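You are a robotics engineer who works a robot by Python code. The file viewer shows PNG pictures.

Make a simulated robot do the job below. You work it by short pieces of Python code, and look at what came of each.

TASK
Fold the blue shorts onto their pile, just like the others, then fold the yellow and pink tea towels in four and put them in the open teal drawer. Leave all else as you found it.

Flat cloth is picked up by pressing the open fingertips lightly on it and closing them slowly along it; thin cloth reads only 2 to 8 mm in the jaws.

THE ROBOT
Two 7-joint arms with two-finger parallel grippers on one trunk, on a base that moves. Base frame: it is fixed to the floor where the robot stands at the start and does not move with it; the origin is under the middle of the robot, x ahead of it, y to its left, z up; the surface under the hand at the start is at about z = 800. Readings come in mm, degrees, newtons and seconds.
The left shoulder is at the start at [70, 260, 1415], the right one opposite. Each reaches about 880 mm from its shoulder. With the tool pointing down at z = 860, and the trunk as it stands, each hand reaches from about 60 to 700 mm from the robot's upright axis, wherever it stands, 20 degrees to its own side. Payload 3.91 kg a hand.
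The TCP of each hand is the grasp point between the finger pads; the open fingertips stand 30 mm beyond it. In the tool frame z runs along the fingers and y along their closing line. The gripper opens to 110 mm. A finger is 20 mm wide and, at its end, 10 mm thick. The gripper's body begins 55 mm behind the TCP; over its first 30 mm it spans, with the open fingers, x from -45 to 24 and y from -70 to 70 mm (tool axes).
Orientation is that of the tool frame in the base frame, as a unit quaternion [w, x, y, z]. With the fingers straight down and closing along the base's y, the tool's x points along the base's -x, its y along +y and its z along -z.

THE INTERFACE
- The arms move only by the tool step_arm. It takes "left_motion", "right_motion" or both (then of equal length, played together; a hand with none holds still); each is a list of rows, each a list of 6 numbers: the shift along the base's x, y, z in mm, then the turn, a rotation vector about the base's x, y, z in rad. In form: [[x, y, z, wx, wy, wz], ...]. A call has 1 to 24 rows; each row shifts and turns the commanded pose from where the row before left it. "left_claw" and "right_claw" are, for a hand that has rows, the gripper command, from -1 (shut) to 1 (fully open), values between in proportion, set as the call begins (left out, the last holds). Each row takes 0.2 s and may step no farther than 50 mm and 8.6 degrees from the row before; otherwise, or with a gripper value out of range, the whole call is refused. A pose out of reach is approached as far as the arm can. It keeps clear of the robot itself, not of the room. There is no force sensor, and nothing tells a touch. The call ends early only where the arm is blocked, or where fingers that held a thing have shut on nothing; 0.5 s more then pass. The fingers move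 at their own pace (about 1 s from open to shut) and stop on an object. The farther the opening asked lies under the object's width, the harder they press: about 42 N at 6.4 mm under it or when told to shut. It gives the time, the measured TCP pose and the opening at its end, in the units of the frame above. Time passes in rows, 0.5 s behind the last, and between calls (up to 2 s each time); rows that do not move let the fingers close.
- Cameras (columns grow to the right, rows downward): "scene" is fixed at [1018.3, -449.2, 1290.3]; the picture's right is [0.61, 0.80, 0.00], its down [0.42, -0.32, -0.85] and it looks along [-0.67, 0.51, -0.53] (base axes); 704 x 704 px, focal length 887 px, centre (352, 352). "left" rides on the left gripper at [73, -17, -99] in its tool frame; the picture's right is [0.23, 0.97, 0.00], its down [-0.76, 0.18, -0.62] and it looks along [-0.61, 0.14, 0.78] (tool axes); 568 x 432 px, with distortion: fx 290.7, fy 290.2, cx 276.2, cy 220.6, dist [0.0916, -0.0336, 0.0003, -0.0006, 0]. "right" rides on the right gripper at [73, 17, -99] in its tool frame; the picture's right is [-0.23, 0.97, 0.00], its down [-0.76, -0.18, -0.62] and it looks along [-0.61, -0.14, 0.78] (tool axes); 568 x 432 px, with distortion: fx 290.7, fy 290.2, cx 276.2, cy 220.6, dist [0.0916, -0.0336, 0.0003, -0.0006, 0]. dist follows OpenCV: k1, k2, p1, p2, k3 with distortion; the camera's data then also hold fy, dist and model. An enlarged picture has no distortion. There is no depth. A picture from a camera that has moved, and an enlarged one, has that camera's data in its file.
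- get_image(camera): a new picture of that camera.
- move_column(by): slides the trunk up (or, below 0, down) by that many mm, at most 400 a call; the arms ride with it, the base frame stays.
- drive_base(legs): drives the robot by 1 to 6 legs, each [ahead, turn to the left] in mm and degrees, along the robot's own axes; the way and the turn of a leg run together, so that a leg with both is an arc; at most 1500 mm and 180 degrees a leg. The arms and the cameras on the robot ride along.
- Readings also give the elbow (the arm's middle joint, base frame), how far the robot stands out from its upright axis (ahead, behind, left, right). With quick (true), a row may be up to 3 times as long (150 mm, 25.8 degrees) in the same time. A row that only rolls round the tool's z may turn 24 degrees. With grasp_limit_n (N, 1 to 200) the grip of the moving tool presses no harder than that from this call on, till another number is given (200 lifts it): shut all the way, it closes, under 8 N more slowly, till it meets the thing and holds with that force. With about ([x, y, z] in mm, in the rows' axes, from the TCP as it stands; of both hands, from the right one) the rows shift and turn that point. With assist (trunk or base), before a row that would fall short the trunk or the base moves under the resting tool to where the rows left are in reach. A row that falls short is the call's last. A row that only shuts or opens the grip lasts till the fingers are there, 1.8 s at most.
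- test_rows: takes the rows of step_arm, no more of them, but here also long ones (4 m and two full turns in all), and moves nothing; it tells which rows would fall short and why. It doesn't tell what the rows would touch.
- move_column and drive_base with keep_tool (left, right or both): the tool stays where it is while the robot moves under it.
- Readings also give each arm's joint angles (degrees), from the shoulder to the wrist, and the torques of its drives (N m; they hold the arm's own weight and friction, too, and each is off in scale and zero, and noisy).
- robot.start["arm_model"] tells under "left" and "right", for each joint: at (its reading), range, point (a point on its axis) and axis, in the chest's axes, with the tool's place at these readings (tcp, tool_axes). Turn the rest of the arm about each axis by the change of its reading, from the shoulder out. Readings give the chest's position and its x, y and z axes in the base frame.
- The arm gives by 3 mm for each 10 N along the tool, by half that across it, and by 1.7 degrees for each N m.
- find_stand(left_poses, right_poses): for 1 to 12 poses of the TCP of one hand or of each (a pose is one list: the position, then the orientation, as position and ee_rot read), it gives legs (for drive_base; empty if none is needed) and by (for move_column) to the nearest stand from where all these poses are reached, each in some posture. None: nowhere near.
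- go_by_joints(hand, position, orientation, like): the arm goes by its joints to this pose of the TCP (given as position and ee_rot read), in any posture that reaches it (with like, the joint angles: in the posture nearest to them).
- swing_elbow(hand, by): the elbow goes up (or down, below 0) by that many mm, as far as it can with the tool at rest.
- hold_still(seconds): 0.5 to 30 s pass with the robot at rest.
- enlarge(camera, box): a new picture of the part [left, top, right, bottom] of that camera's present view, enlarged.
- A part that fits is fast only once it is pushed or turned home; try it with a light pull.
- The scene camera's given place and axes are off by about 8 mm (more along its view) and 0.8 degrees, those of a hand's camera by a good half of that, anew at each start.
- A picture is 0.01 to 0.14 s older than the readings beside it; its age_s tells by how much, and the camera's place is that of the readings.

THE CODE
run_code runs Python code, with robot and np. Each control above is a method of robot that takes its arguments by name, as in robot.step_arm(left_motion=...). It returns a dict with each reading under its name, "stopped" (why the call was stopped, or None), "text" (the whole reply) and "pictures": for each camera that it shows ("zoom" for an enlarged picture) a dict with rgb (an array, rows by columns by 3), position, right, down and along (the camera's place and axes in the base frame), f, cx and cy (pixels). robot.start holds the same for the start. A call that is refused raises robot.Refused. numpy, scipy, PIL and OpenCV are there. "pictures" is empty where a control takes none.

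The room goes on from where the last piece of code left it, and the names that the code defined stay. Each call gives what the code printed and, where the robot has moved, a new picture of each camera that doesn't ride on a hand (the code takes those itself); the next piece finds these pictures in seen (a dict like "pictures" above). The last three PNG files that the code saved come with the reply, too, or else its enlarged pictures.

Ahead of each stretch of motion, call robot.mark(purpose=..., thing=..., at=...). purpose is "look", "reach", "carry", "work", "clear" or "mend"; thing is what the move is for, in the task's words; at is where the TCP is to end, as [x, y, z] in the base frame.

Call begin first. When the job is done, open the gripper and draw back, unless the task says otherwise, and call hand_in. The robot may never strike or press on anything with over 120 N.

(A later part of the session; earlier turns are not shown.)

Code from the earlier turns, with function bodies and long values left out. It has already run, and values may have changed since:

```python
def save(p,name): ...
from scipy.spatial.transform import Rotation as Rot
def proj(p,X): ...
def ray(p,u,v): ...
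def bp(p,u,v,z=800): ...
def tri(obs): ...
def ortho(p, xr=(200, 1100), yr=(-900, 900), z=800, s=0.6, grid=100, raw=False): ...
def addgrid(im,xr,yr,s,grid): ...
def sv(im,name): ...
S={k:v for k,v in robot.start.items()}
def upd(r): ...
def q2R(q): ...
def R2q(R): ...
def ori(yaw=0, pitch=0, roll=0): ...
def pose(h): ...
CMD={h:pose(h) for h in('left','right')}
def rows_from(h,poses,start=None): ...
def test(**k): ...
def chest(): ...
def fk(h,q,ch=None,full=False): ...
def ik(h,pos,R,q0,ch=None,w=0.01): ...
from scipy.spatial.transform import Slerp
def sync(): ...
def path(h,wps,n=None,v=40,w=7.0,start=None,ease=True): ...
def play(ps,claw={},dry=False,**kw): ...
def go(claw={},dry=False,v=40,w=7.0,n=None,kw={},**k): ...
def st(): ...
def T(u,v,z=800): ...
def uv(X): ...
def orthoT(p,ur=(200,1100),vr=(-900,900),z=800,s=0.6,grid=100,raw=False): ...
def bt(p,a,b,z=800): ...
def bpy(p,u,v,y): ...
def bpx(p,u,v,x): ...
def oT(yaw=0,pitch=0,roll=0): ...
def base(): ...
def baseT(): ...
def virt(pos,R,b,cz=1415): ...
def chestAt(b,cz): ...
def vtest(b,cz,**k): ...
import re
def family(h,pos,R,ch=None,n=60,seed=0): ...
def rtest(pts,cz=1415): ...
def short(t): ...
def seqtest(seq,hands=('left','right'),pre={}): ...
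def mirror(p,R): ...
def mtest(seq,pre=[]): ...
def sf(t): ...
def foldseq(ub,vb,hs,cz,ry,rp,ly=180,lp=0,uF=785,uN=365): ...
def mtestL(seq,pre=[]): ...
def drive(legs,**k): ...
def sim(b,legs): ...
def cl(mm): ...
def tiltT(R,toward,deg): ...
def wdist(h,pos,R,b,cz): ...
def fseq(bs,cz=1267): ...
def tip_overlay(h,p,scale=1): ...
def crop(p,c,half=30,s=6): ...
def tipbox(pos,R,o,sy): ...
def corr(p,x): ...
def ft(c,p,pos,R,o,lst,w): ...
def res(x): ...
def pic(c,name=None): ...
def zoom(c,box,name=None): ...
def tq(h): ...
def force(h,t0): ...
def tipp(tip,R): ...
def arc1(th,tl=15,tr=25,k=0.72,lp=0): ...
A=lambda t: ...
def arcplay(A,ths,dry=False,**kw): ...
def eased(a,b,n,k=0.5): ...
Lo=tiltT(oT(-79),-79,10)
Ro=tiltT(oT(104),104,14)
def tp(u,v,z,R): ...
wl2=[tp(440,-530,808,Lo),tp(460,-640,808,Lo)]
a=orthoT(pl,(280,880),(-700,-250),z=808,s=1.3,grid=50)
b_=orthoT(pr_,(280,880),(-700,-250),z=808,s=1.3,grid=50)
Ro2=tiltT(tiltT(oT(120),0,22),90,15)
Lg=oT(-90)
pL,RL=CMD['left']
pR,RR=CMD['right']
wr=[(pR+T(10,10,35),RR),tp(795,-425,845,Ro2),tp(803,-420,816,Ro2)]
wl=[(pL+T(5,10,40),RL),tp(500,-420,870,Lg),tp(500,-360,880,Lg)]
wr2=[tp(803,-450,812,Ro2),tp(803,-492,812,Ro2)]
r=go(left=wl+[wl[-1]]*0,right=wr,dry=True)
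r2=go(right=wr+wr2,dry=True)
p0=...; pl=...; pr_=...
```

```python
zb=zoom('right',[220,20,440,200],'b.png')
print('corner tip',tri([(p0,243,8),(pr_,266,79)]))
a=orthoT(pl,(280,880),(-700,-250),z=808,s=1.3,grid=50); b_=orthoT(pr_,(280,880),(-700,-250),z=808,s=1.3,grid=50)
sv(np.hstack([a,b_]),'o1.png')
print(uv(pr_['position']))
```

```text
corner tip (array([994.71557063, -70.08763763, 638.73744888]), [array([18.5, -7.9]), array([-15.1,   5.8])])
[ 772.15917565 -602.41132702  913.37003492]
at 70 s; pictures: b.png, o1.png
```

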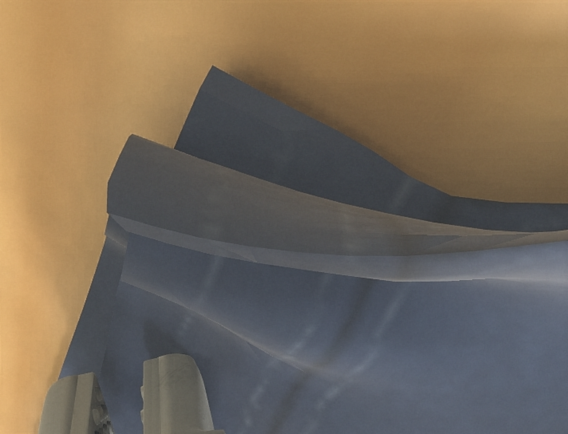

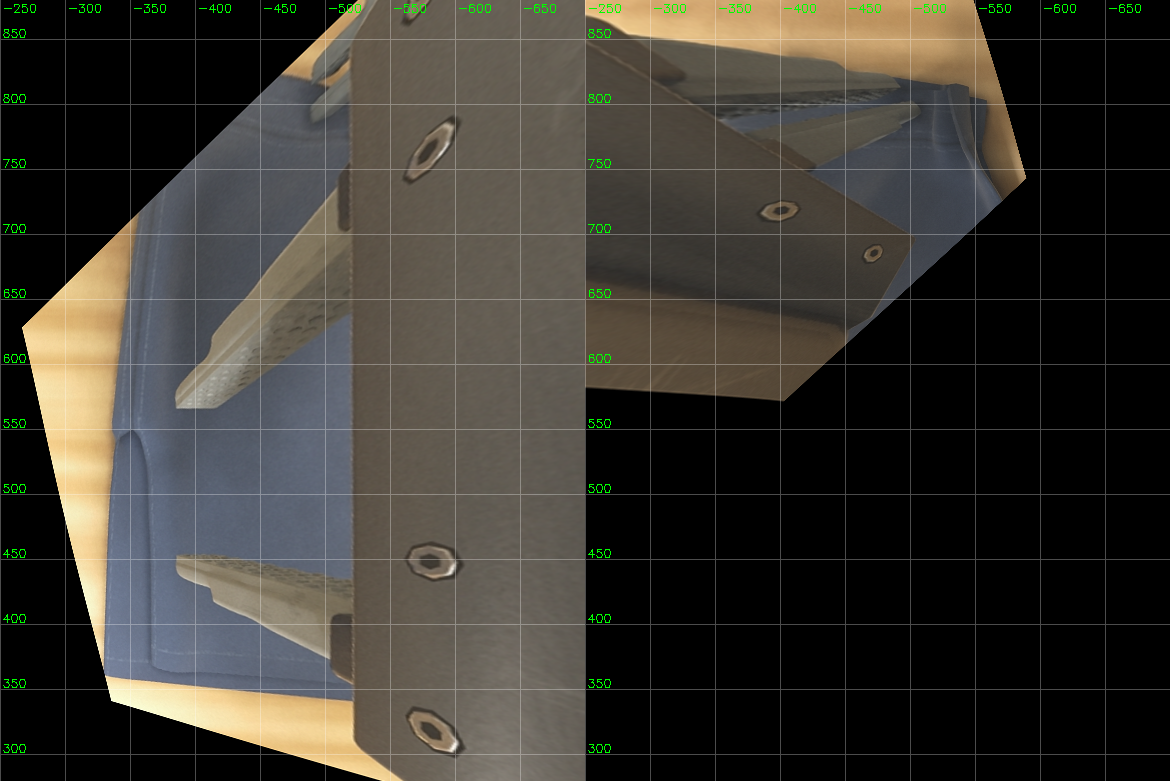

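```python
AS=-5.5
Lg=oT(-90+AS); GL=np.array([562,-383.])
pR,RR=CMD['right']
robot.mark(purpose='reach',thing='blue shorts',at=list(T(*GL,833)))
go(left=[(T(GL[0]-8,GL[1],870),Lg),(T(*GL,845),Lg)],right=[tp(797,-496,821,Ro2)],v=25,claw={'left':cl(64)})
t0={h:tq(h) for h in CMD}
go(left=[(T(*GL,832),Lg)],n=3); print(np.round(uv(pose('left')[0]-CMD['left'][0]),1),force('left',t0['left']))
robot.mark(purpose='mend',thing='blue shorts',at=list(tp(792,-565,815,Ro2)[0]))
go(right=[tp(794,-535,820,Ro2),tp(792,-565,815,Ro2)],v=12); st()
pl=pic('left'); pr_=pic('right'); sv(np.hstack([pl['rgb'],pr_['rgb']]),'a.png')
```

```text
[-0.1  0.3  2.4] [-1.5  1.3  9.5]
left [ 664.5 -143.8  834.5] open 64.4 q [  86.   16. -121.   94.  -58.   -6.   62.] elbow [518.0, -11.0, 1226.0] err [-0.2  0.2  2.5]
right [ 938.  -237.8  842.4] open 8.9 q [ 45.   2. -29.  59. -49. -63. -32.] elbow [760.0, -566.0, 1018.0] err [-0.5 -0.6  0.5]
t 73.9 base [322.9, -532.0, 31.8] chest [321.0, -531.3, 1267.8]
at 74 s; pictures: scene, a.png
```

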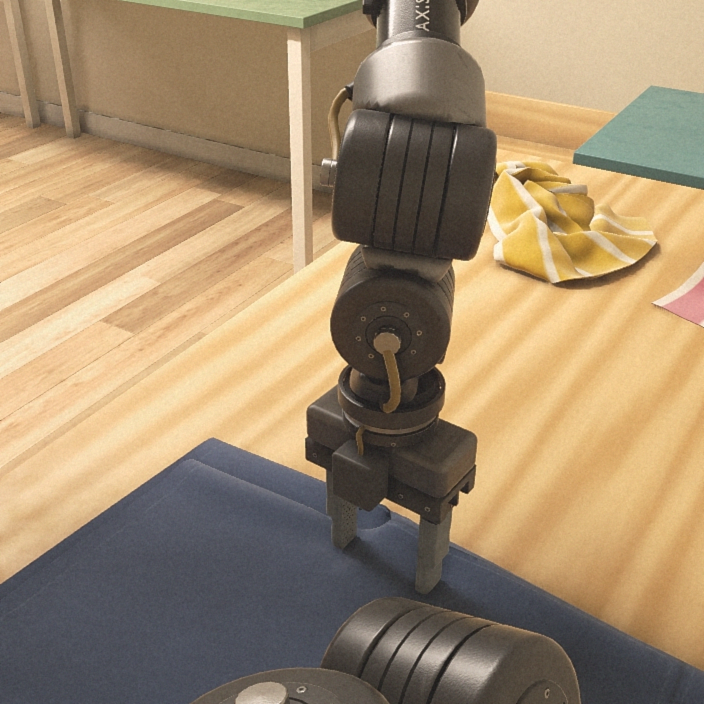

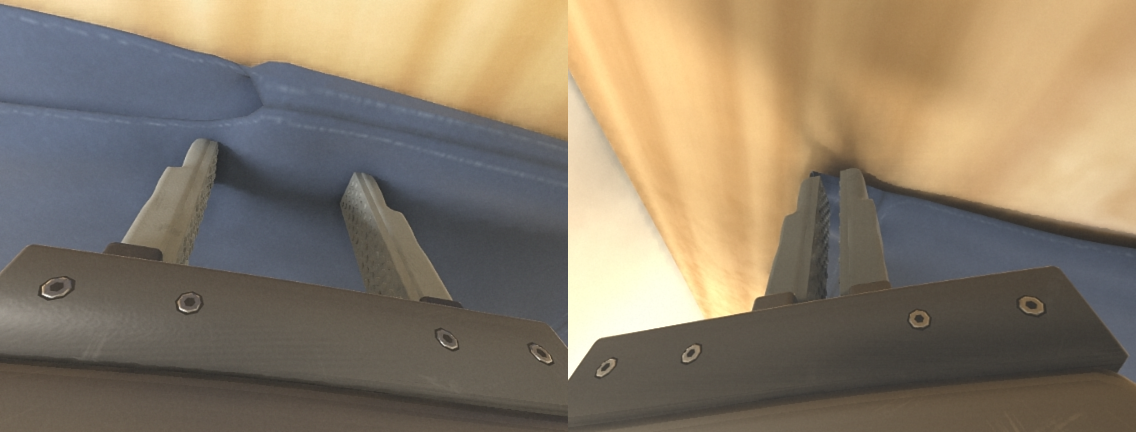

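```python
Rg=oT(90+AS); GR=np.array([544,-572.])
pR,RR=CMD['right']
wr=[(pR+T(-10,-5,45),RR),(T(660,-590,900),tiltT(oT(100),0,15)),(T(*GR,890),Rg)]
go(right=wr,dry=True)
go(right=wr+[(T(*GR,832),Rg),(T(*GR,1000),Rg)],dry=True)
for q,e in family('right',T(*GR,890),Rg,n=30)[::2]: print(np.round(q),np.round(uv(e)))
```

```text
TEST 8 every row is in reach
TEST 16 every row is in reach
[  97.   -2. -125.  100.  -54.    1.  115.] [ 574. -760. 1294.]
[  92.    1. -118.   99.  -62.   -2.  112.] [ 579. -776. 1266.]
[ 78.   5. -96.  96. -84. -13. 105.] [ 575. -801. 1186.]
at 74 s; pictures: scene
```

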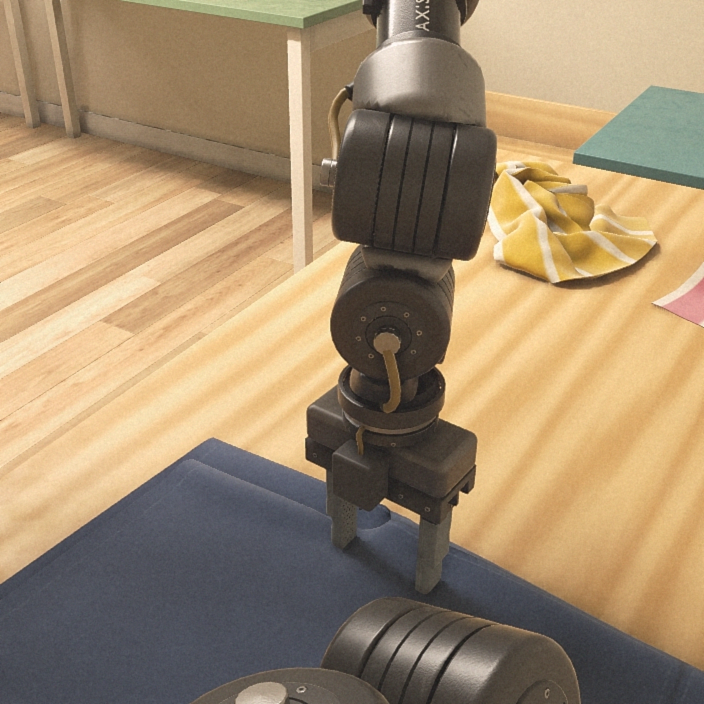

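```python
robot.mark(purpose='reach',thing='blue shorts',at=list(T(*GR,890)))
go(right=wr[:1],v=25); go(right=wr[1:],claw={'right':cl(64)}); st()
pr_=pic('right','b.png'); sv(orthoT(pr_,(280,880),(-700,-250),z=807,s=1.3,grid=50),'o1.png')
```

```text
left [ 664.5 -143.8  834.5] open 64.4 q [  86.   16. -121.   94.  -58.   -6.   62.] elbow [518.0, -11.0, 1226.0] err [-0.2  0.2  2.5]
right [ 717.5 -326.7  889.8] open 64.4 q [  88.    3. -111.   98.  -70.   -5.  110.] elbow [834.0, -510.0, 1241.0] err [-1.5 -0.8 -0.2]
t 79.0 base [322.9, -532.0, 31.8] chest [320.9, -531.3, 1267.8]
at 79 s; pictures: scene, b.png, o1.png
```

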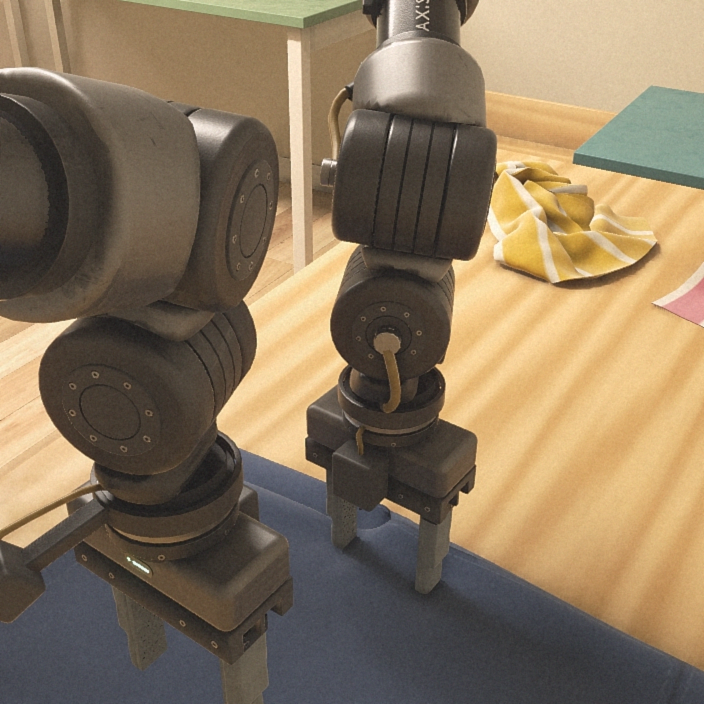

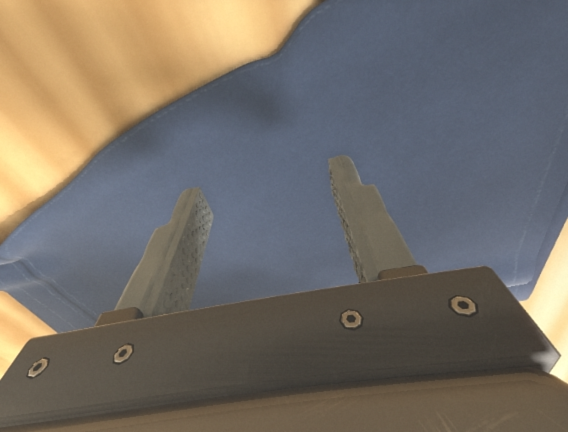

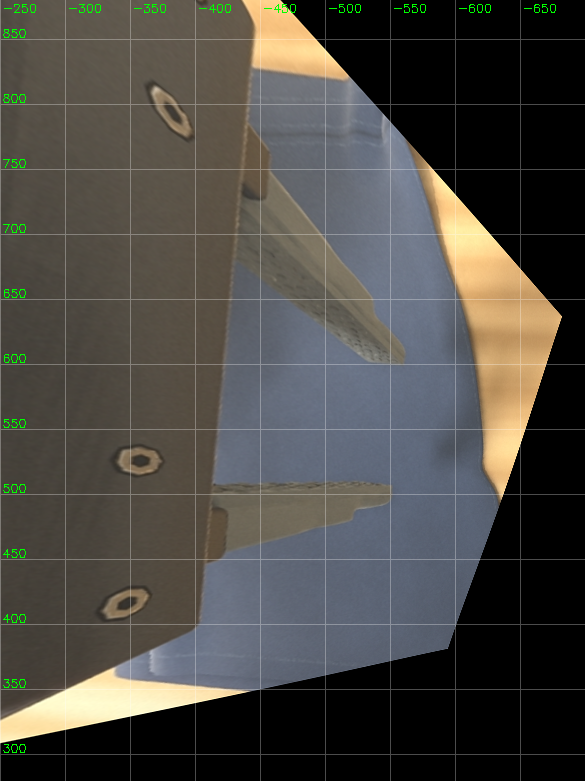

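```python
GR=np.array([543,-575.])
robot.mark(purpose='reach',thing='blue shorts',at=list(T(*GR,832)))
go(right=[(T(*GR,845),Rg)],v=25); t0['right']=tq('right')
go(right=[(T(*GR,832),Rg)],n=3); print(np.round(uv(pose('right')[0]-CMD['right'][0]),1),force('right',t0['right']))
robot.mark(purpose='work',thing='blue shorts',at=list(T(*GR,832)))
def hold(claw,n=1,**kw):
    return play({h:[CMD[h]]*n for h in claw},claw,**kw)
for o in (50,36,22):
    hold({'left':cl(o),'right':cl(o)})
print(S['left_opening'],S['right_opening'],[np.round(uv(pose(h)[0]-CMD[h][0]),1) for h in CMD])
zl=zoom('left',[140,0,440,230],'a.png'); zr=zoom('right',[120,20,420,250],'b.png')
```

```text
[-0.8  0.5  2.3] [-1.7 -1.6  5.3]
21.1 21.1 [array([-0.8, -0.3,  2.6]), array([-0.6,  0.2,  2.8])]
at 84 s; pictures: scene, a.png, b.png
```

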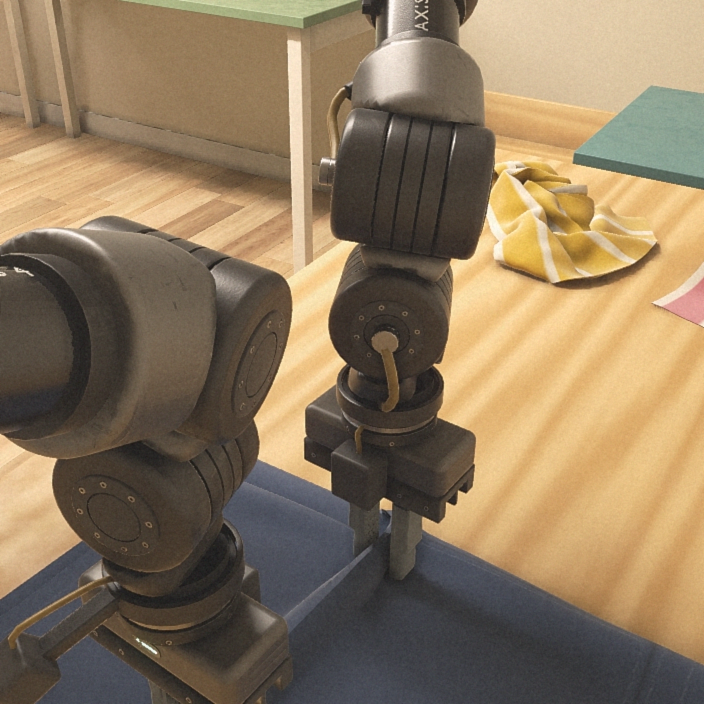

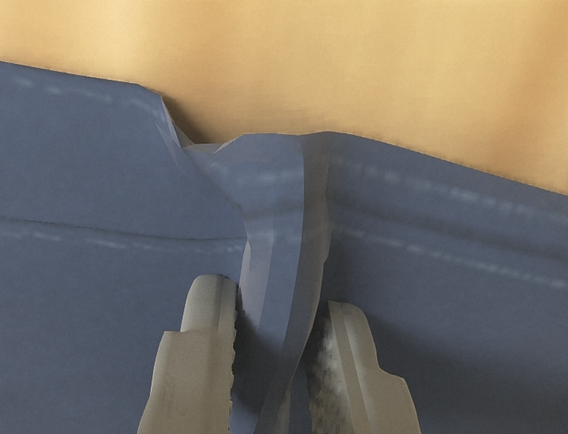

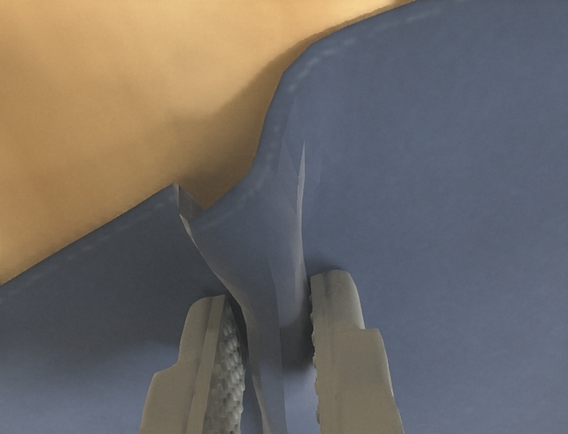

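```python
hold({'left':-1,'right':-1},n=2)
print(S['left_opening'],S['right_opening'],[np.round(uv(pose(h)[0]-CMD[h][0]),1) for h in CMD])
zl=zoom('left',[140,0,440,230],'a.png'); zr=zoom('right',[120,20,420,250],'b.png')
```

```text
8.9 8.1 [array([-1.3, -0.4,  3.8]), array([-0.6,  0.7,  3.8])]
at 85 s; pictures: scene, a.png, b.png
```

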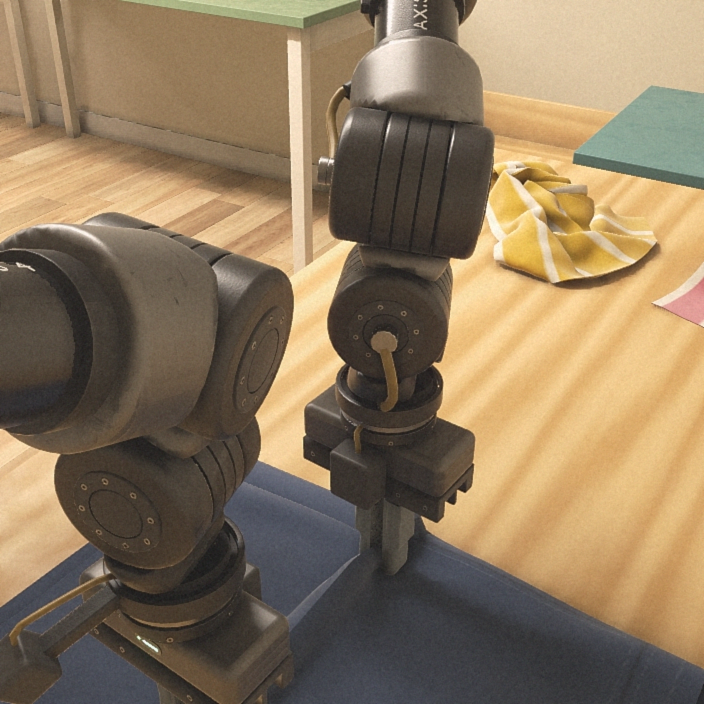

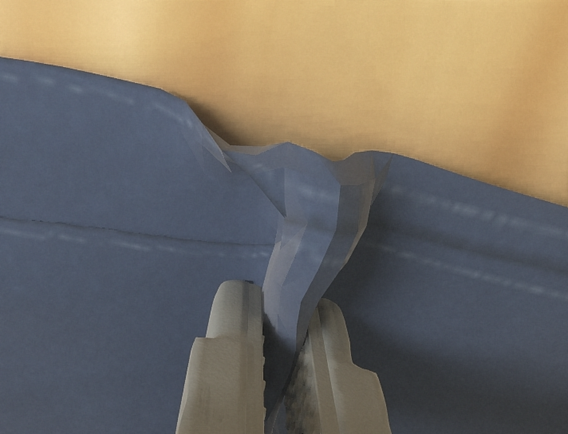

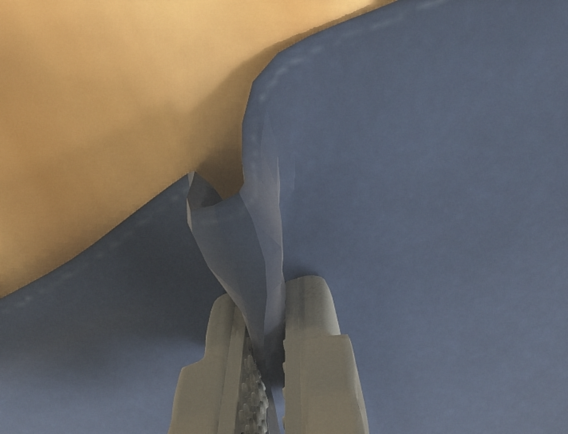

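```python
robot.mark(purpose='carry',thing='blue shorts',at=list(T(*GR,960)))
go(left=[(T(*GL,960),Lg)],right=[(T(*GR,960),Rg)],v=20); st()
pl=pic('left'); pr_=pic('right'); sv(np.hstack([pl['rgb'],pr_['rgb']]),'a.png')
SEP=np.linalg.norm(GL-GR); print(SEP)
def lay(v,z,tilt,uL=615):
    return tp(uL,v,z,tiltT(oT(-180),-90,tilt)),tp(uL-SEP,v,z,tiltT(oT(0),-90,tilt))
LAY=[(-1275,1110,30),(-1260,1060,32),(-1205,1000,35),(-1120,920,38),(-1040,855,40),(-985,845,40)]
for b in [(140,-800,-35),(170,-700,-45),(160,-740,-40),(180,-760,-38),(150,-760,-42),(170,-800,-30)]:
    sq=[(b,1415)+lay(*a) for a in LAY]
    print(b,re.sub(r'; (the last|another)[^|]*','',seqtest(sq)))
```

```text
left [ 664.  -143.7  960.3] open 7.0 q [ 100.   19. -116.  106.  -66.    4.   70.] elbow [504.0, 1.0, 1319.0] err [-0.7  0.3  0.3]
right [ 718.7 -328.8  959.9] open 7.8 q [  97.    4. -109.  105.  -70.    2.  116.] elbow [836.0, -516.0, 1305.0] err [-0.5  0.2 -0.1]
t 87.2 base [322.9, -532.0, 31.8] chest [321.6, -530.4, 1266.0]
192.93781381574738
(140, -800, -35) right X: row 4, 5, 6 (row 4: joint 5, 7 at its end; short by 109.0 mm and 3.0 degrees; no clear posture reaches the last pose from here; it does with the tool turned by [6.0, 14.0, 0.0] degrees about the base axes
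(170, -700, -45) right X: row 5, 6 (row 5: the arm would meet the robot's body; short by 33.0 mm and 1.0 degrees
(160, -740, -40) right X: row 5, 6 (row 5: joint 2, 5, 7 at its end; short by 56.0 mm and 2.0 degrees
(180, -760, -38) right X: row 4, 5, 6 (row 4: joint 5, 7 at its end; short by 99.0 mm and 3.0 degrees
(150, -760, -42) right X: row 5, 6 (row 5: joint 2, 5 at its end; short by 93.0 mm and 2.0 degrees
(170, -800, -30) right X: row 2, 3, 4, 5, 6 (row 2: joint 5, 7 at its end; short by 17.0 mm and 1.0 degrees
at 87 s; pictures: scene, a.png
```

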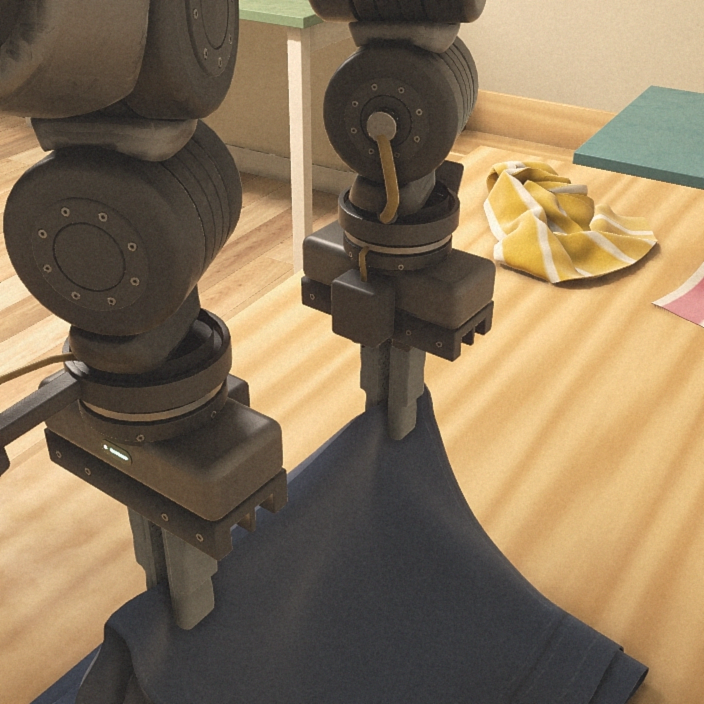

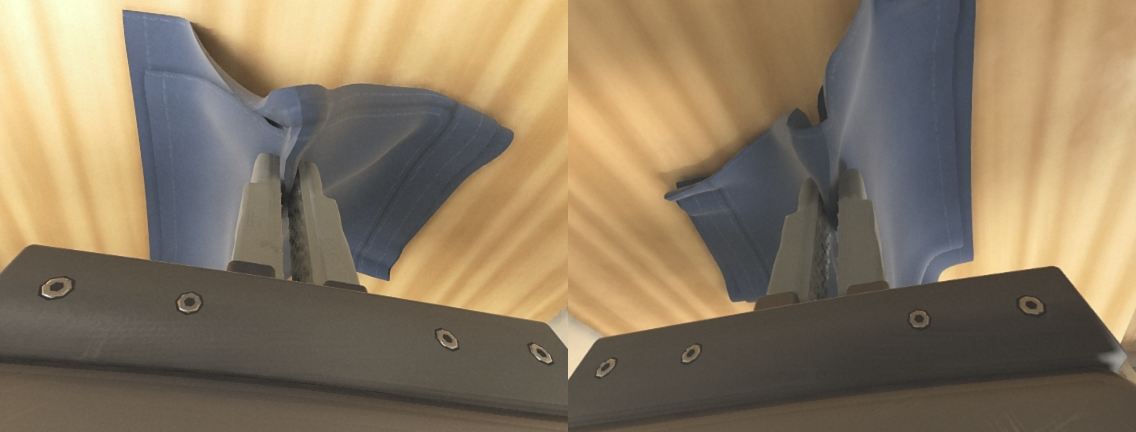

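```python
for te in (40,30):
  LAY=[(-1270,1105,30),(-1255,1060,32),(-1205,1000,35),(-1120,920,35),(-1040,855,te),(-985,845,te)]
  for hd,d in [(-45,100),(-45,60),(-40,90),(-50,80),(-42,120),(-55,90)]:
    b0=baseT(); b=sim(b0,[[0,hd-b0[2]],[d,0]])
    sq=[(b,1415)+lay(*a) for a in LAY]
    print(te,np.round(b),re.sub(r'; (the last|another)[^|]*','',seqtest(sq)))
```

```text
40 [ 170. -685.  -45.] right X: row 5, 6 (row 5: the arm would meet the robot's body; short by 12.0 mm and 1.0 degrees
40 [ 142. -657.  -45.] left X: row 1 (row 1: joint 2, 3 at its end; short by 9.0 mm and 1.0 degrees| right X: row 6 (row 6: the arm would meet the robot's body; short by 44.0 mm and 0.0 degrees
40 [ 168. -672.  -40.] left X: row 1, 2 (row 1: joint 2 at its end; short by 26.0 mm and 3.0 degrees| right X: row 6 (row 6: the arm would meet the robot's body; short by 35.0 mm and 0.0 degrees
40 [ 151. -676.  -50.] right X: row 5, 6 (row 5: the arm would meet the robot's body; short by 29.0 mm and 1.0 degrees
40 [ 189. -695.  -42.] right X: row 5, 6 (row 5: the arm would meet the robot's body; short by 9.0 mm and 0.0 degrees
40 [ 151. -688.  -55.] right X: row 5, 6 (row 5: the arm would meet the robot's body; short by 73.0 mm and 4.0 degrees
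30 [ 170. -685.  -45.] every row is in reach
30 [ 142. -657.  -45.] left X: row 1 (row 1: joint 2, 3 at its end; short by 9.0 mm and 1.0 degrees
30 [ 168. -672.  -40.] left X: row 1, 2 (row 1: joint 2 at its end; short by 26.0 mm and 3.0 degrees
30 [ 151. -676.  -50.] right X: row 6 (row 6: the arm would meet the robot's body; short by 27.0 mm and 0.0 degrees
30 [ 189. -695.  -42.] every row is in reach
30 [ 151. -688.  -55.] right X: row 5, 6 (row 5: the arm would meet the robot's body; short by 28.0 mm and 1.0 degrees
at 87 s; pictures: scene
```

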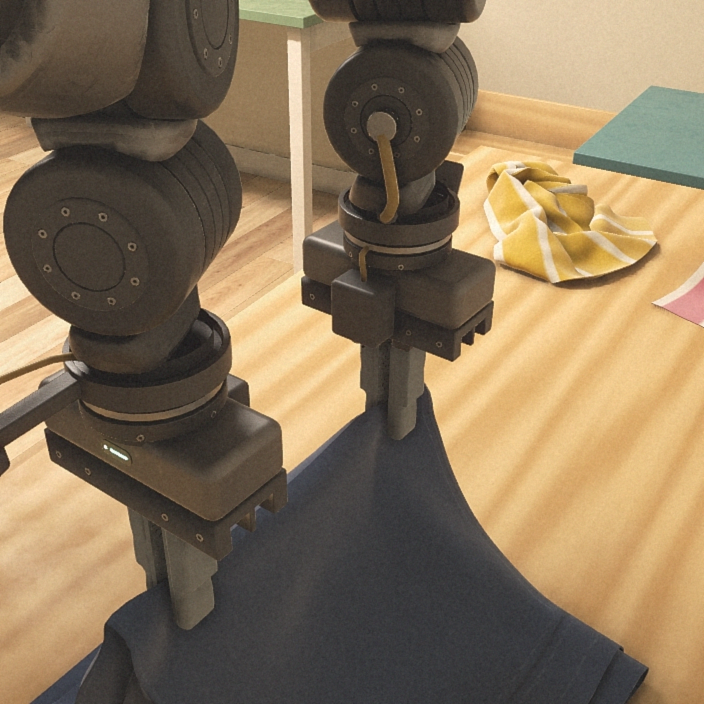

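```python
robot.mark(purpose='carry',thing='blue shorts',at=list(lay(-1270,1105,30)[0][0]))
go(left=[(T(*GL,1005),Lg)],right=[(T(*GR,1005),Rg)],v=20)
upd(robot.move_column(by=1415-S['chest position'][2])); sync()
pl=pic('left'); pr_=pic('right'); s1=pic('scene','c.png'); sv(np.hstack([pl['rgb'],pr_['rgb']]),'a.png'); st()
```

```text
left [ 664.5 -144.  1150.7] open 7.0 q [ 105.   20. -113.  108.  -69.    8.   71.] elbow [496.0, 0.0, 1497.0] err [0. 0. 0.]
right [ 719.3 -328.6 1150.4] open 7.8 q [ 105.    4. -109.  108.  -68.    8.  118.] elbow [831.0, -521.0, 1498.0] err [0. 0. 0.]
t 91.3 base [322.9, -532.0, 31.8] chest [322.2, -530.0, 1412.0]
at 93 s; pictures: scene, c.png, a.png
```

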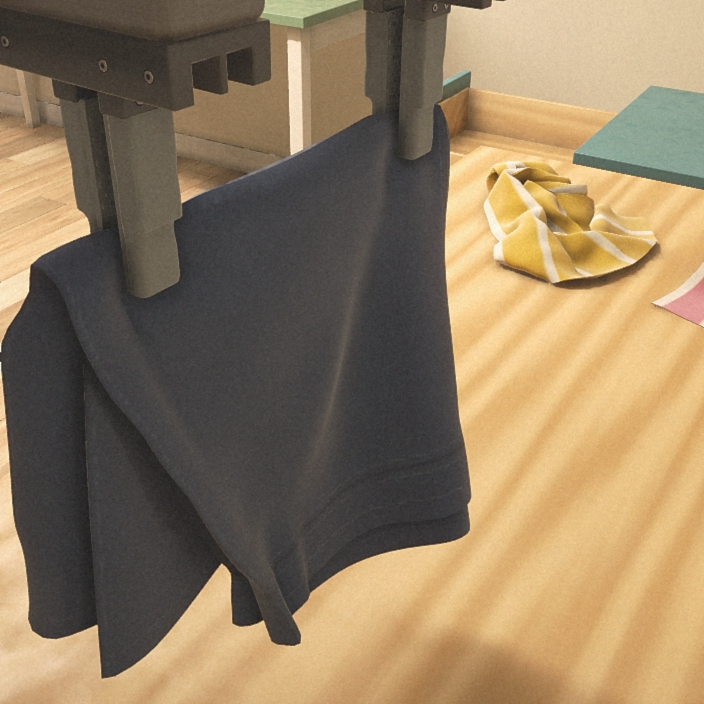

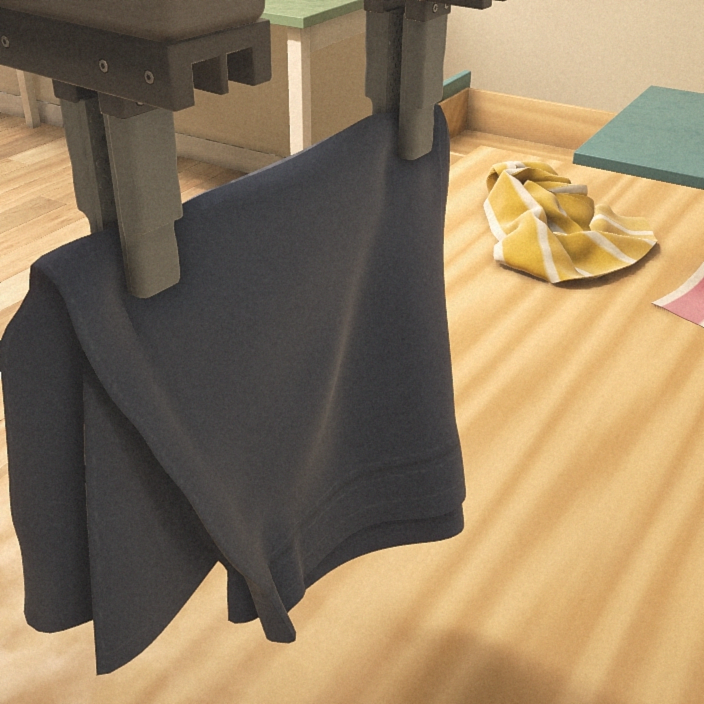

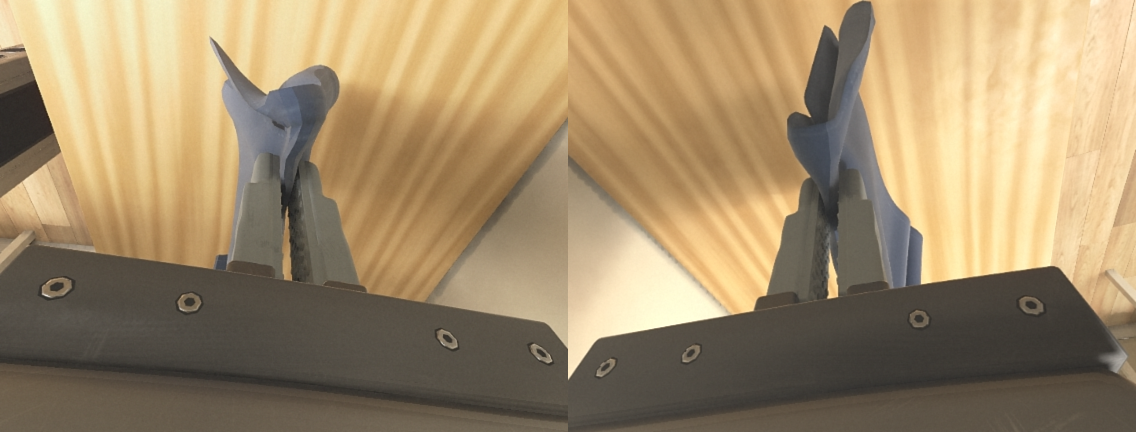

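```python
drive([[0,-43-baseT()[2]],[108,0]]); st()
LAY=[(-1270,1110,30),(-1255,1060,32),(-1205,1000,35),(-1120,920,35),(-1040,858,32),(-985,845,30)]
def both(c0,c1,n):
    """rigid carry of the pair of hands: from poses c0 to poses c1"""
    out=[]
    m0=(c0[0][0]+c0[1][0])/2; m1=(c1[0][0]+c1[1][0])/2; d0=c0[0][0]-c0[1][0]; d1=c1[0][0]-c1[1][0]
    a0=np.arctan2(d0[1],d0[0]); a1=np.arctan2(d1[1],d1[0]); da=(a1-a0+np.pi)%(2*np.pi)-np.pi
    for s in eased(0,1,n):
        m=m0+(m1-m0)*s; L=np.linalg.norm(d0[:2])*(1-s)+np.linalg.norm(d1[:2])*s; a=a0+da*s; d=np.array([L*np.cos(a),L*np.sin(a),d0[2]*(1-s)+d1[2]*s])
        out.append(tuple((m+sg*d/2,Slerp([0,1],Rot.concatenate([c0[i][1],c1[i][1]]))(min(1,s))) for i,sg in((0,1),(1,-1))))
    return {'left':[o[0] for o in out],'right':[o[1] for o in out]}
ps_=both((CMD['left'],CMD['right']),lay(*LAY[0]),16)
b=baseT(); print(seqtest([(b,S['chest position'][2],ps_['left'][i],ps_['right'][i]) for i in (3,7,11,15)]+[(b,S['chest position'][2])+lay(*a) for a in LAY[1:]]))
pl=pic('left'); pr_=pic('right'); sv(np.hstack([pl['rgb'],pr_['rgb']]),'a.png')
```

```text
base [ 181.3 -688.1  -43.5]
left [ 945.9 -611.9 1147.9] open 7.0 q [ 105.   20. -113.  108.  -69.    9.   71.] elbow [953.0, -388.0, 1496.0] err [0. 0. 0.]
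right [ 831.5 -768.  1147.8] open 7.4 q [ 104.    4. -109.  108.  -68.    9.  118.] elbow [739.0, -972.0, 1497.1] err [0. 0. 0.]
t 97.4 base [426.4, -569.7, -21.4] chest [432.0, -573.8, 1411.8]
every row is in reach
at 99 s; pictures: scene, a.png
```

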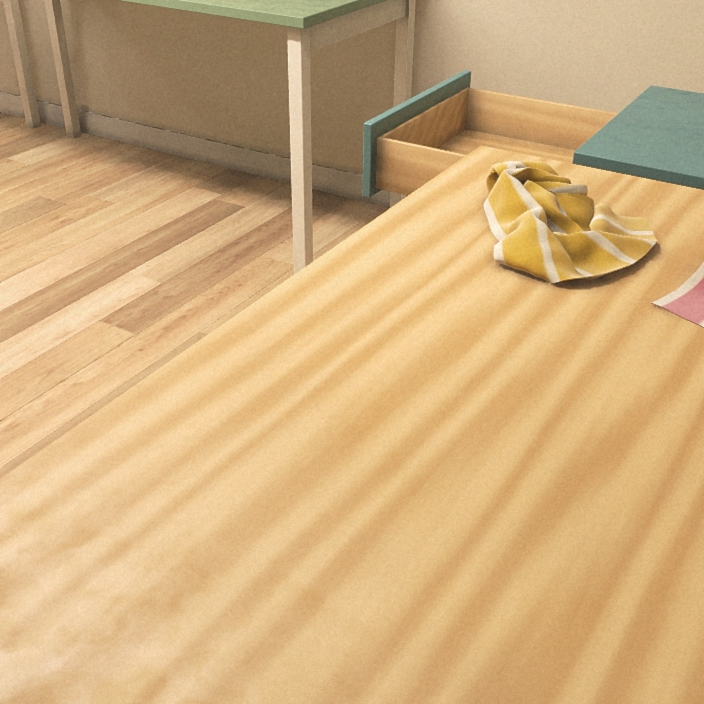

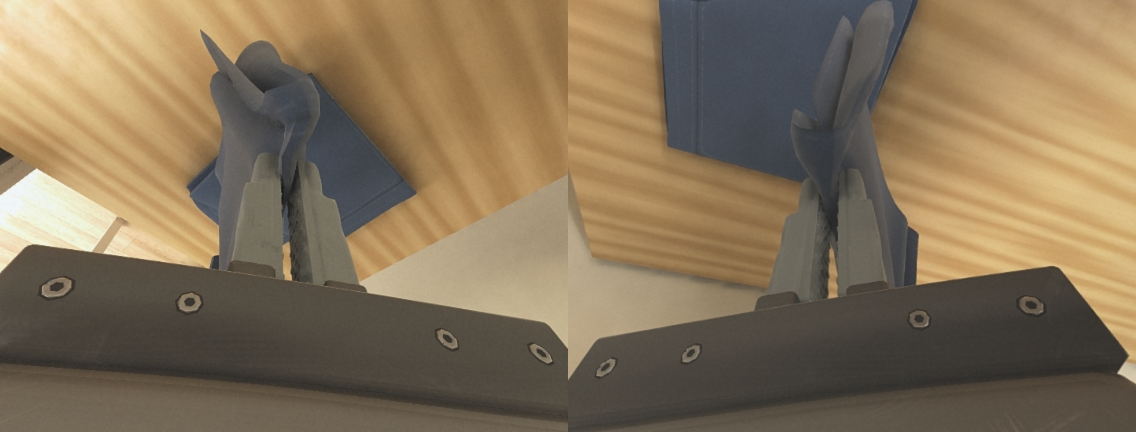

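```python
print('pile far waist corner',bt(pl,416,192,828),bt(pr_,100,147,828),'far fold corner',bt(pl,313,73,828))
SEP=195
ps_=both((CMD['left'],CMD['right']),lay(*LAY[0]),16)
robot.mark(purpose='carry',thing='blue shorts',at=list(lay(*LAY[-1])[0][0]))
play(ps_)
go(left=[lay(*a)[0] for a in LAY[1:3]],right=[lay(*a)[1] for a in LAY[1:3]],v=22); st()
pl=pic('left'); pr_=pic('right'); sv(np.hstack([pl['rgb'],pr_['rgb']]),'a.png')
```

```text
pile far waist corner [  665.5 -1223.6   828. ] [  663.  -1226.6   828. ] far fold corner [ 661.  -962.8  828. ]
left [1009.6 -867.7 1028.2] open 6.7 q [  86.   -1. -121.   66.  -28.   -7.   24.] elbow [921.0, -523.0, 1360.0] err [-6.4  2.3  3.6]
right [ 828.2 -940.6 1028.1] open 7.4 q [  94.    1. -134.  105.  -78.  -24.  154.] elbow [752.0, -963.0, 1412.0] err [-7.1  2.6  3.5]
t 106.6 base [425.9, -569.5, -21.4] chest [423.5, -570.8, 1404.8]
at 108 s; pictures: scene, a.png
```

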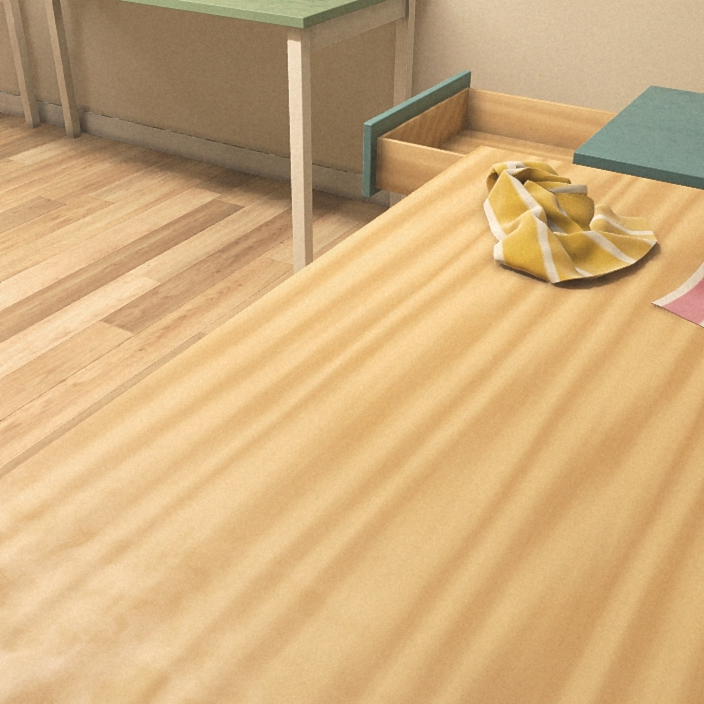

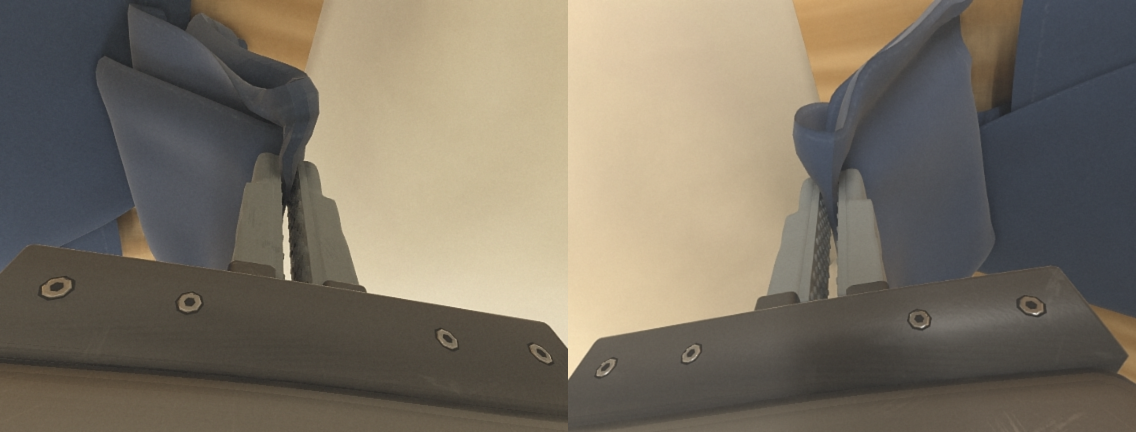

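```python
zl=zoom('left',[80,0,340,200],'a.png'); zr=zoom('right',[200,0,480,290],'b.png')
for h in CMD: print(uv(pose(h)[0]+pose(h)[1].apply([0,0,30])))
print(uv(pl['position']),uv(pr_['position']))
print(bt(pl,98,60,832),bt(pl,130,5,832),bt(pl,150,255,830),bt(pl,200,20,803),bt(pr_,425,245,832))
```

```text
[  609.95698308 -1200.60650333  1003.69628171]
[  414.55928467 -1200.01956839  1003.56857967]
[  679.66315738 -1112.19898587  1093.77814679] [  334.0091023  -1108.6711196   1094.55813319]
[  605.3 -1160.    832. ] [  641.6 -1183.8   832. ] [  387.9 -1188.5   830. ] [  637.  -1247.8   803. ] [  601.1 -1156.4   832. ]
at 108 s; pictures: a.png, b.png
```

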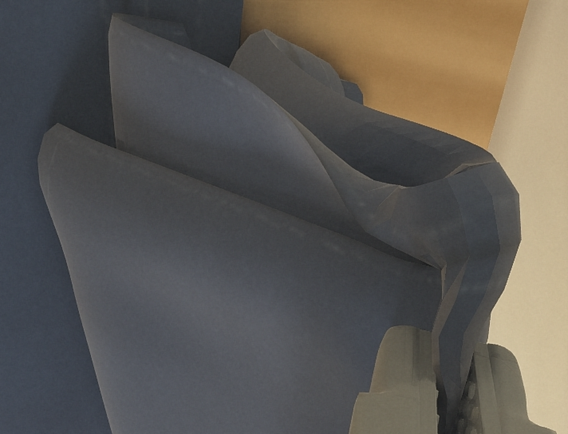

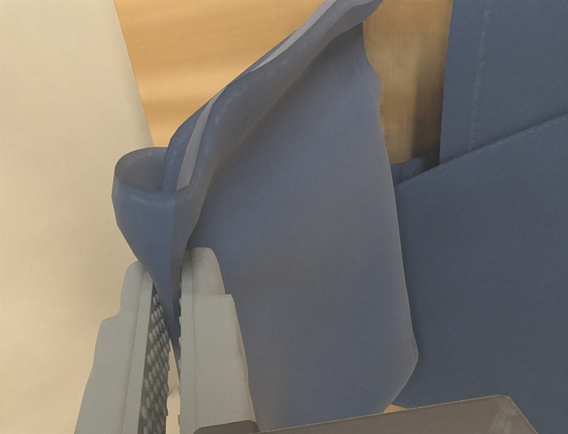

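```python
sync()
LAY=[(-1140,1003,35),(-1085,980,35),(-1030,930,35)]
go(left=[lay(*a,uL=616)[0] for a in LAY],right=[lay(*a,uL=616)[1] for a in LAY],v=20); st()
pl=pic('left'); pr_=pic('right'); sv(np.hstack([pl['rgb'],pr_['rgb']]),'a.png')
```

```text
left [ 965.7 -740.6  991.9] open 6.7 q [  85.   16. -125.   94.  -21.  -24.   21.] elbow [955.0, -412.0, 1353.0] err [ 14.5 -33.2  37.3]
right [ 789.7 -822.6  997.5] open 7.4 q [  88.  -17. -134.  104.  -83.  -18.  173.] elbow [772.0, -846.0, 1374.0] err [ 19.2 -42.   42.9]
t 110.1 base [425.9, -569.5, -21.4] chest [423.7, -571.0, 1405.4]
at 111 s; pictures: scene, a.png
```

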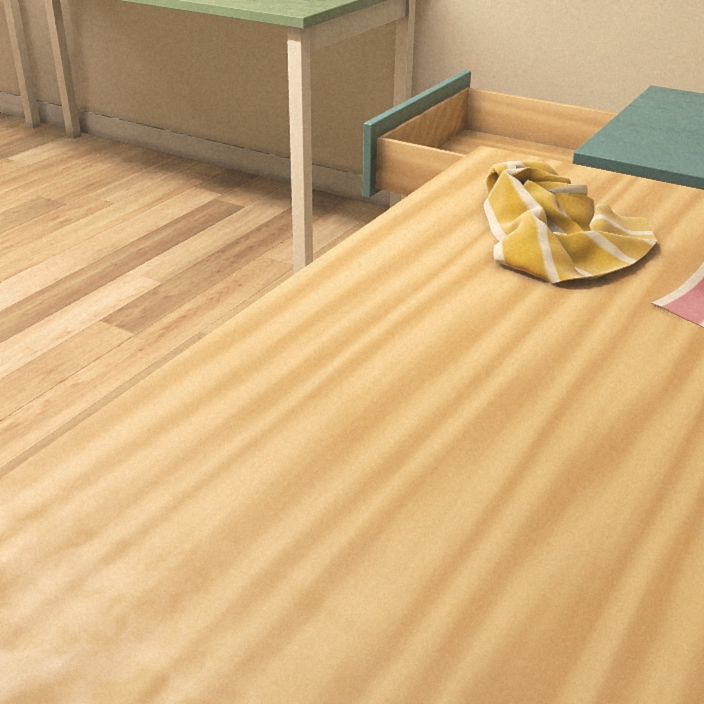

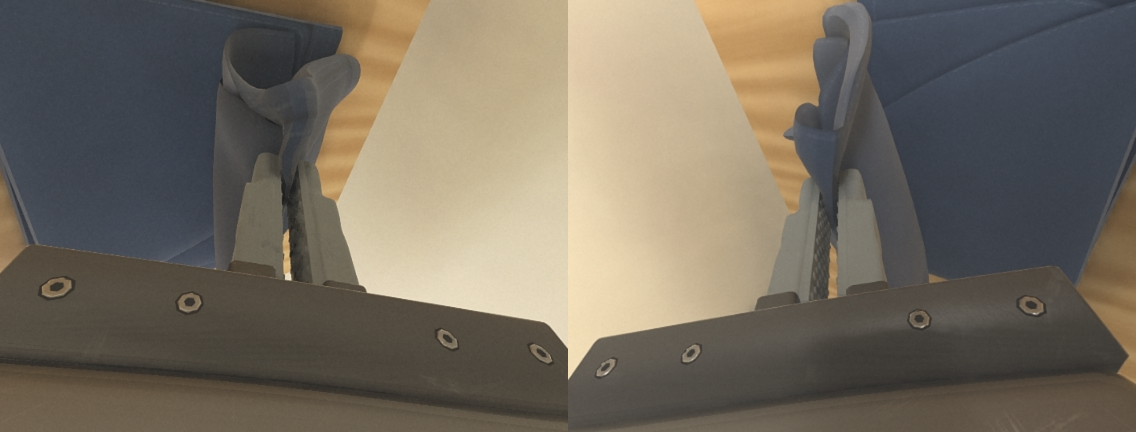

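```python
print(S['text'][:400])
sync()
for h in CMD: print(uv(pose(h)[0]+pose(h)[1].apply([0,0,30])))
def play(ps,claw={},dry=False,**kw):
    n=max(len(v) for v in ps.values())
    rows={h:rows_from(h,v)+[[0.0]*6]*(n-len(v)) for h,v in ps.items()}
    if dry:
        idx=np.unique(np.round(np.linspace(0,n-1,min(n,24))).astype(int))
        a={h+'_motion':rows_from(h,[v[min(i,len(v)-1)] for i in idx]) for h,v in ps.items()}
        r=robot.test_rows(**a); print('TEST',n,short(r['text'])); return r
    k=int(np.ceil(n/24)); 
    for idx in np.array_split(np.arange(n),k):
        a={h+'_motion':[rows[h][i] for i in idx] for h in rows}
        for h in claw: a[h+'_claw']=claw[h]
        r=upd(robot.step_arm(**a,**kw))
        for h in ps: CMD[h]=ps[h][min(idx[-1],len(ps[h])-1)]
        bad=max(np.linalg.norm(pose(h)[0]-CMD[h][0]) for h in ps)>14
        if r['stopped'] or bad or 'short' in r['text']:
            print('STOPPED',r['stopped'],r['text'][:500]); sync(); r['halt']=True; break
    return r
for te in (30,20,12):
    LAY=[(-1030,930,(35+te)/2-3),(-1000,880,te),(-985,848,te)]
    go(left=[lay(*a,uL=616)[0] for a in LAY],right=[lay(*a,uL=616)[1] for a in LAY],v=20,dry=True)
for q,e in family('right',*lay(-985,848,30,uL=616)[1],n=40)[::2]: print(np.round(q),np.round(uv(e)))
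```

```text
time: 110.1
left_position: [965.7, -740.6, 991.9]
left_ee_rot: [0.297, 0.936, 0.18, 0.057]
left_opening: 6.7
left_joint angles: [84.6, 16.3, -125.4, 94.2, -20.6, -23.5, 21.1]
left_joint torques: [22.21, -0.99, 7.7, -0.9, 0.89, -0.07, 0.03]
left_elbow: [955.0, -412.0, 1353.0]
right_position: [789.7, -822.6, 997.5]
right_ee_rot: [0.056, -0.182, 0.936, -0.296]
right_opening: 7.4
right_joint angles: [
[  616.86243217 -1066.31050009   967.38773244]
[  422.94127165 -1076.16475083   972.94527247]
TEST 8 every row is in reach
TEST 8 every row is in reach
TEST 8 every row is in reach
[  67.  -23. -137.   82.  -81.  -26.  166.] [  387. -1013.  1254.]
[  30.    6.  -93.   91.   28. -108.   16.] [  182. -1059.  1076.]
[  27.    6.  -87.   92.   14. -108.   23.] [  171. -1054.  1069.]
[  20.    4.  -69.   91.  -24. -108.   45.] [  153. -1023.  1054.]
[  19.    3.  -64.   90.  -35. -109.   51.] [  153. -1011.  1050.]
[  13.   -5.  -46.   84.  -71. -115.   72.] [ 166. -960. 1046.]
at 111 s; pictures: scene
```

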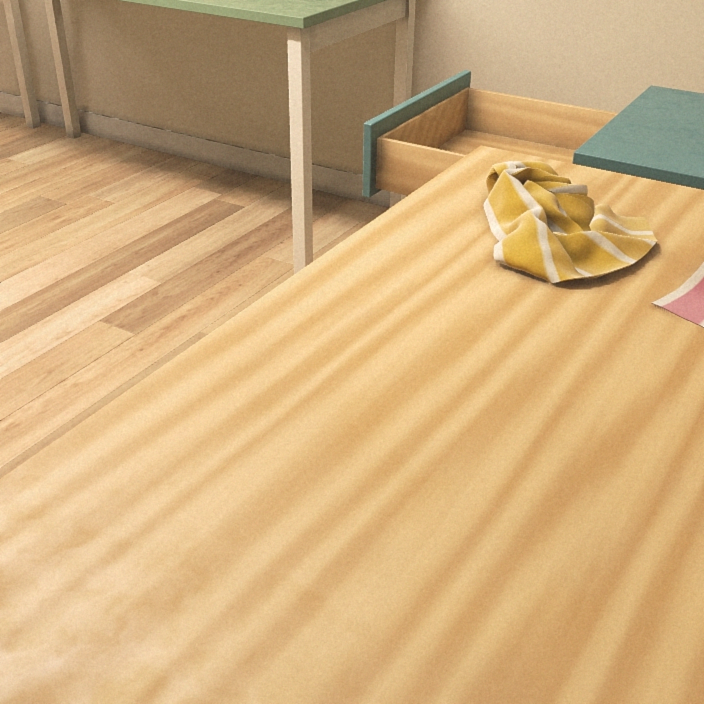

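```python
LAY=[(-1030,930,28),(-1002,882,27),(-992,865,27)]
go(left=[lay(*a,uL=616)[0] for a in LAY],right=[lay(*a,uL=616)[1] for a in LAY],v=18); st()
pl=pic('left'); pr_=pic('right'); sv(np.hstack([pl['rgb'],pr_['rgb']]),'a.png')
a=orthoT(pl,(300,750),(-1320,-900),z=840,s=1.3,grid=50); b_=orthoT(pr_,(300,750),(-1320,-900),z=840,s=1.3,grid=50)
sv(np.hstack([a,b_]),'o1.png')
```

```text
left [ 938.  -675.3  891.6] open 6.7 q [  71.   20. -124.   89.  -22.  -25.   12.] elbow [938.0, -383.0, 1280.0] err [-0.3  0.2 -0.1]
right [ 757.2 -748.9  891.6] open 7.4 q [  70.  -20. -134.   86.  -79.  -26.  164.] elbow [746.0, -817.0, 1273.0] err [-0.4 -0.2 -0.1]
t 112.7 base [425.9, -569.5, -21.4] chest [423.6, -570.7, 1412.9]
at 113 s; pictures: scene, a.png, o1.png
```

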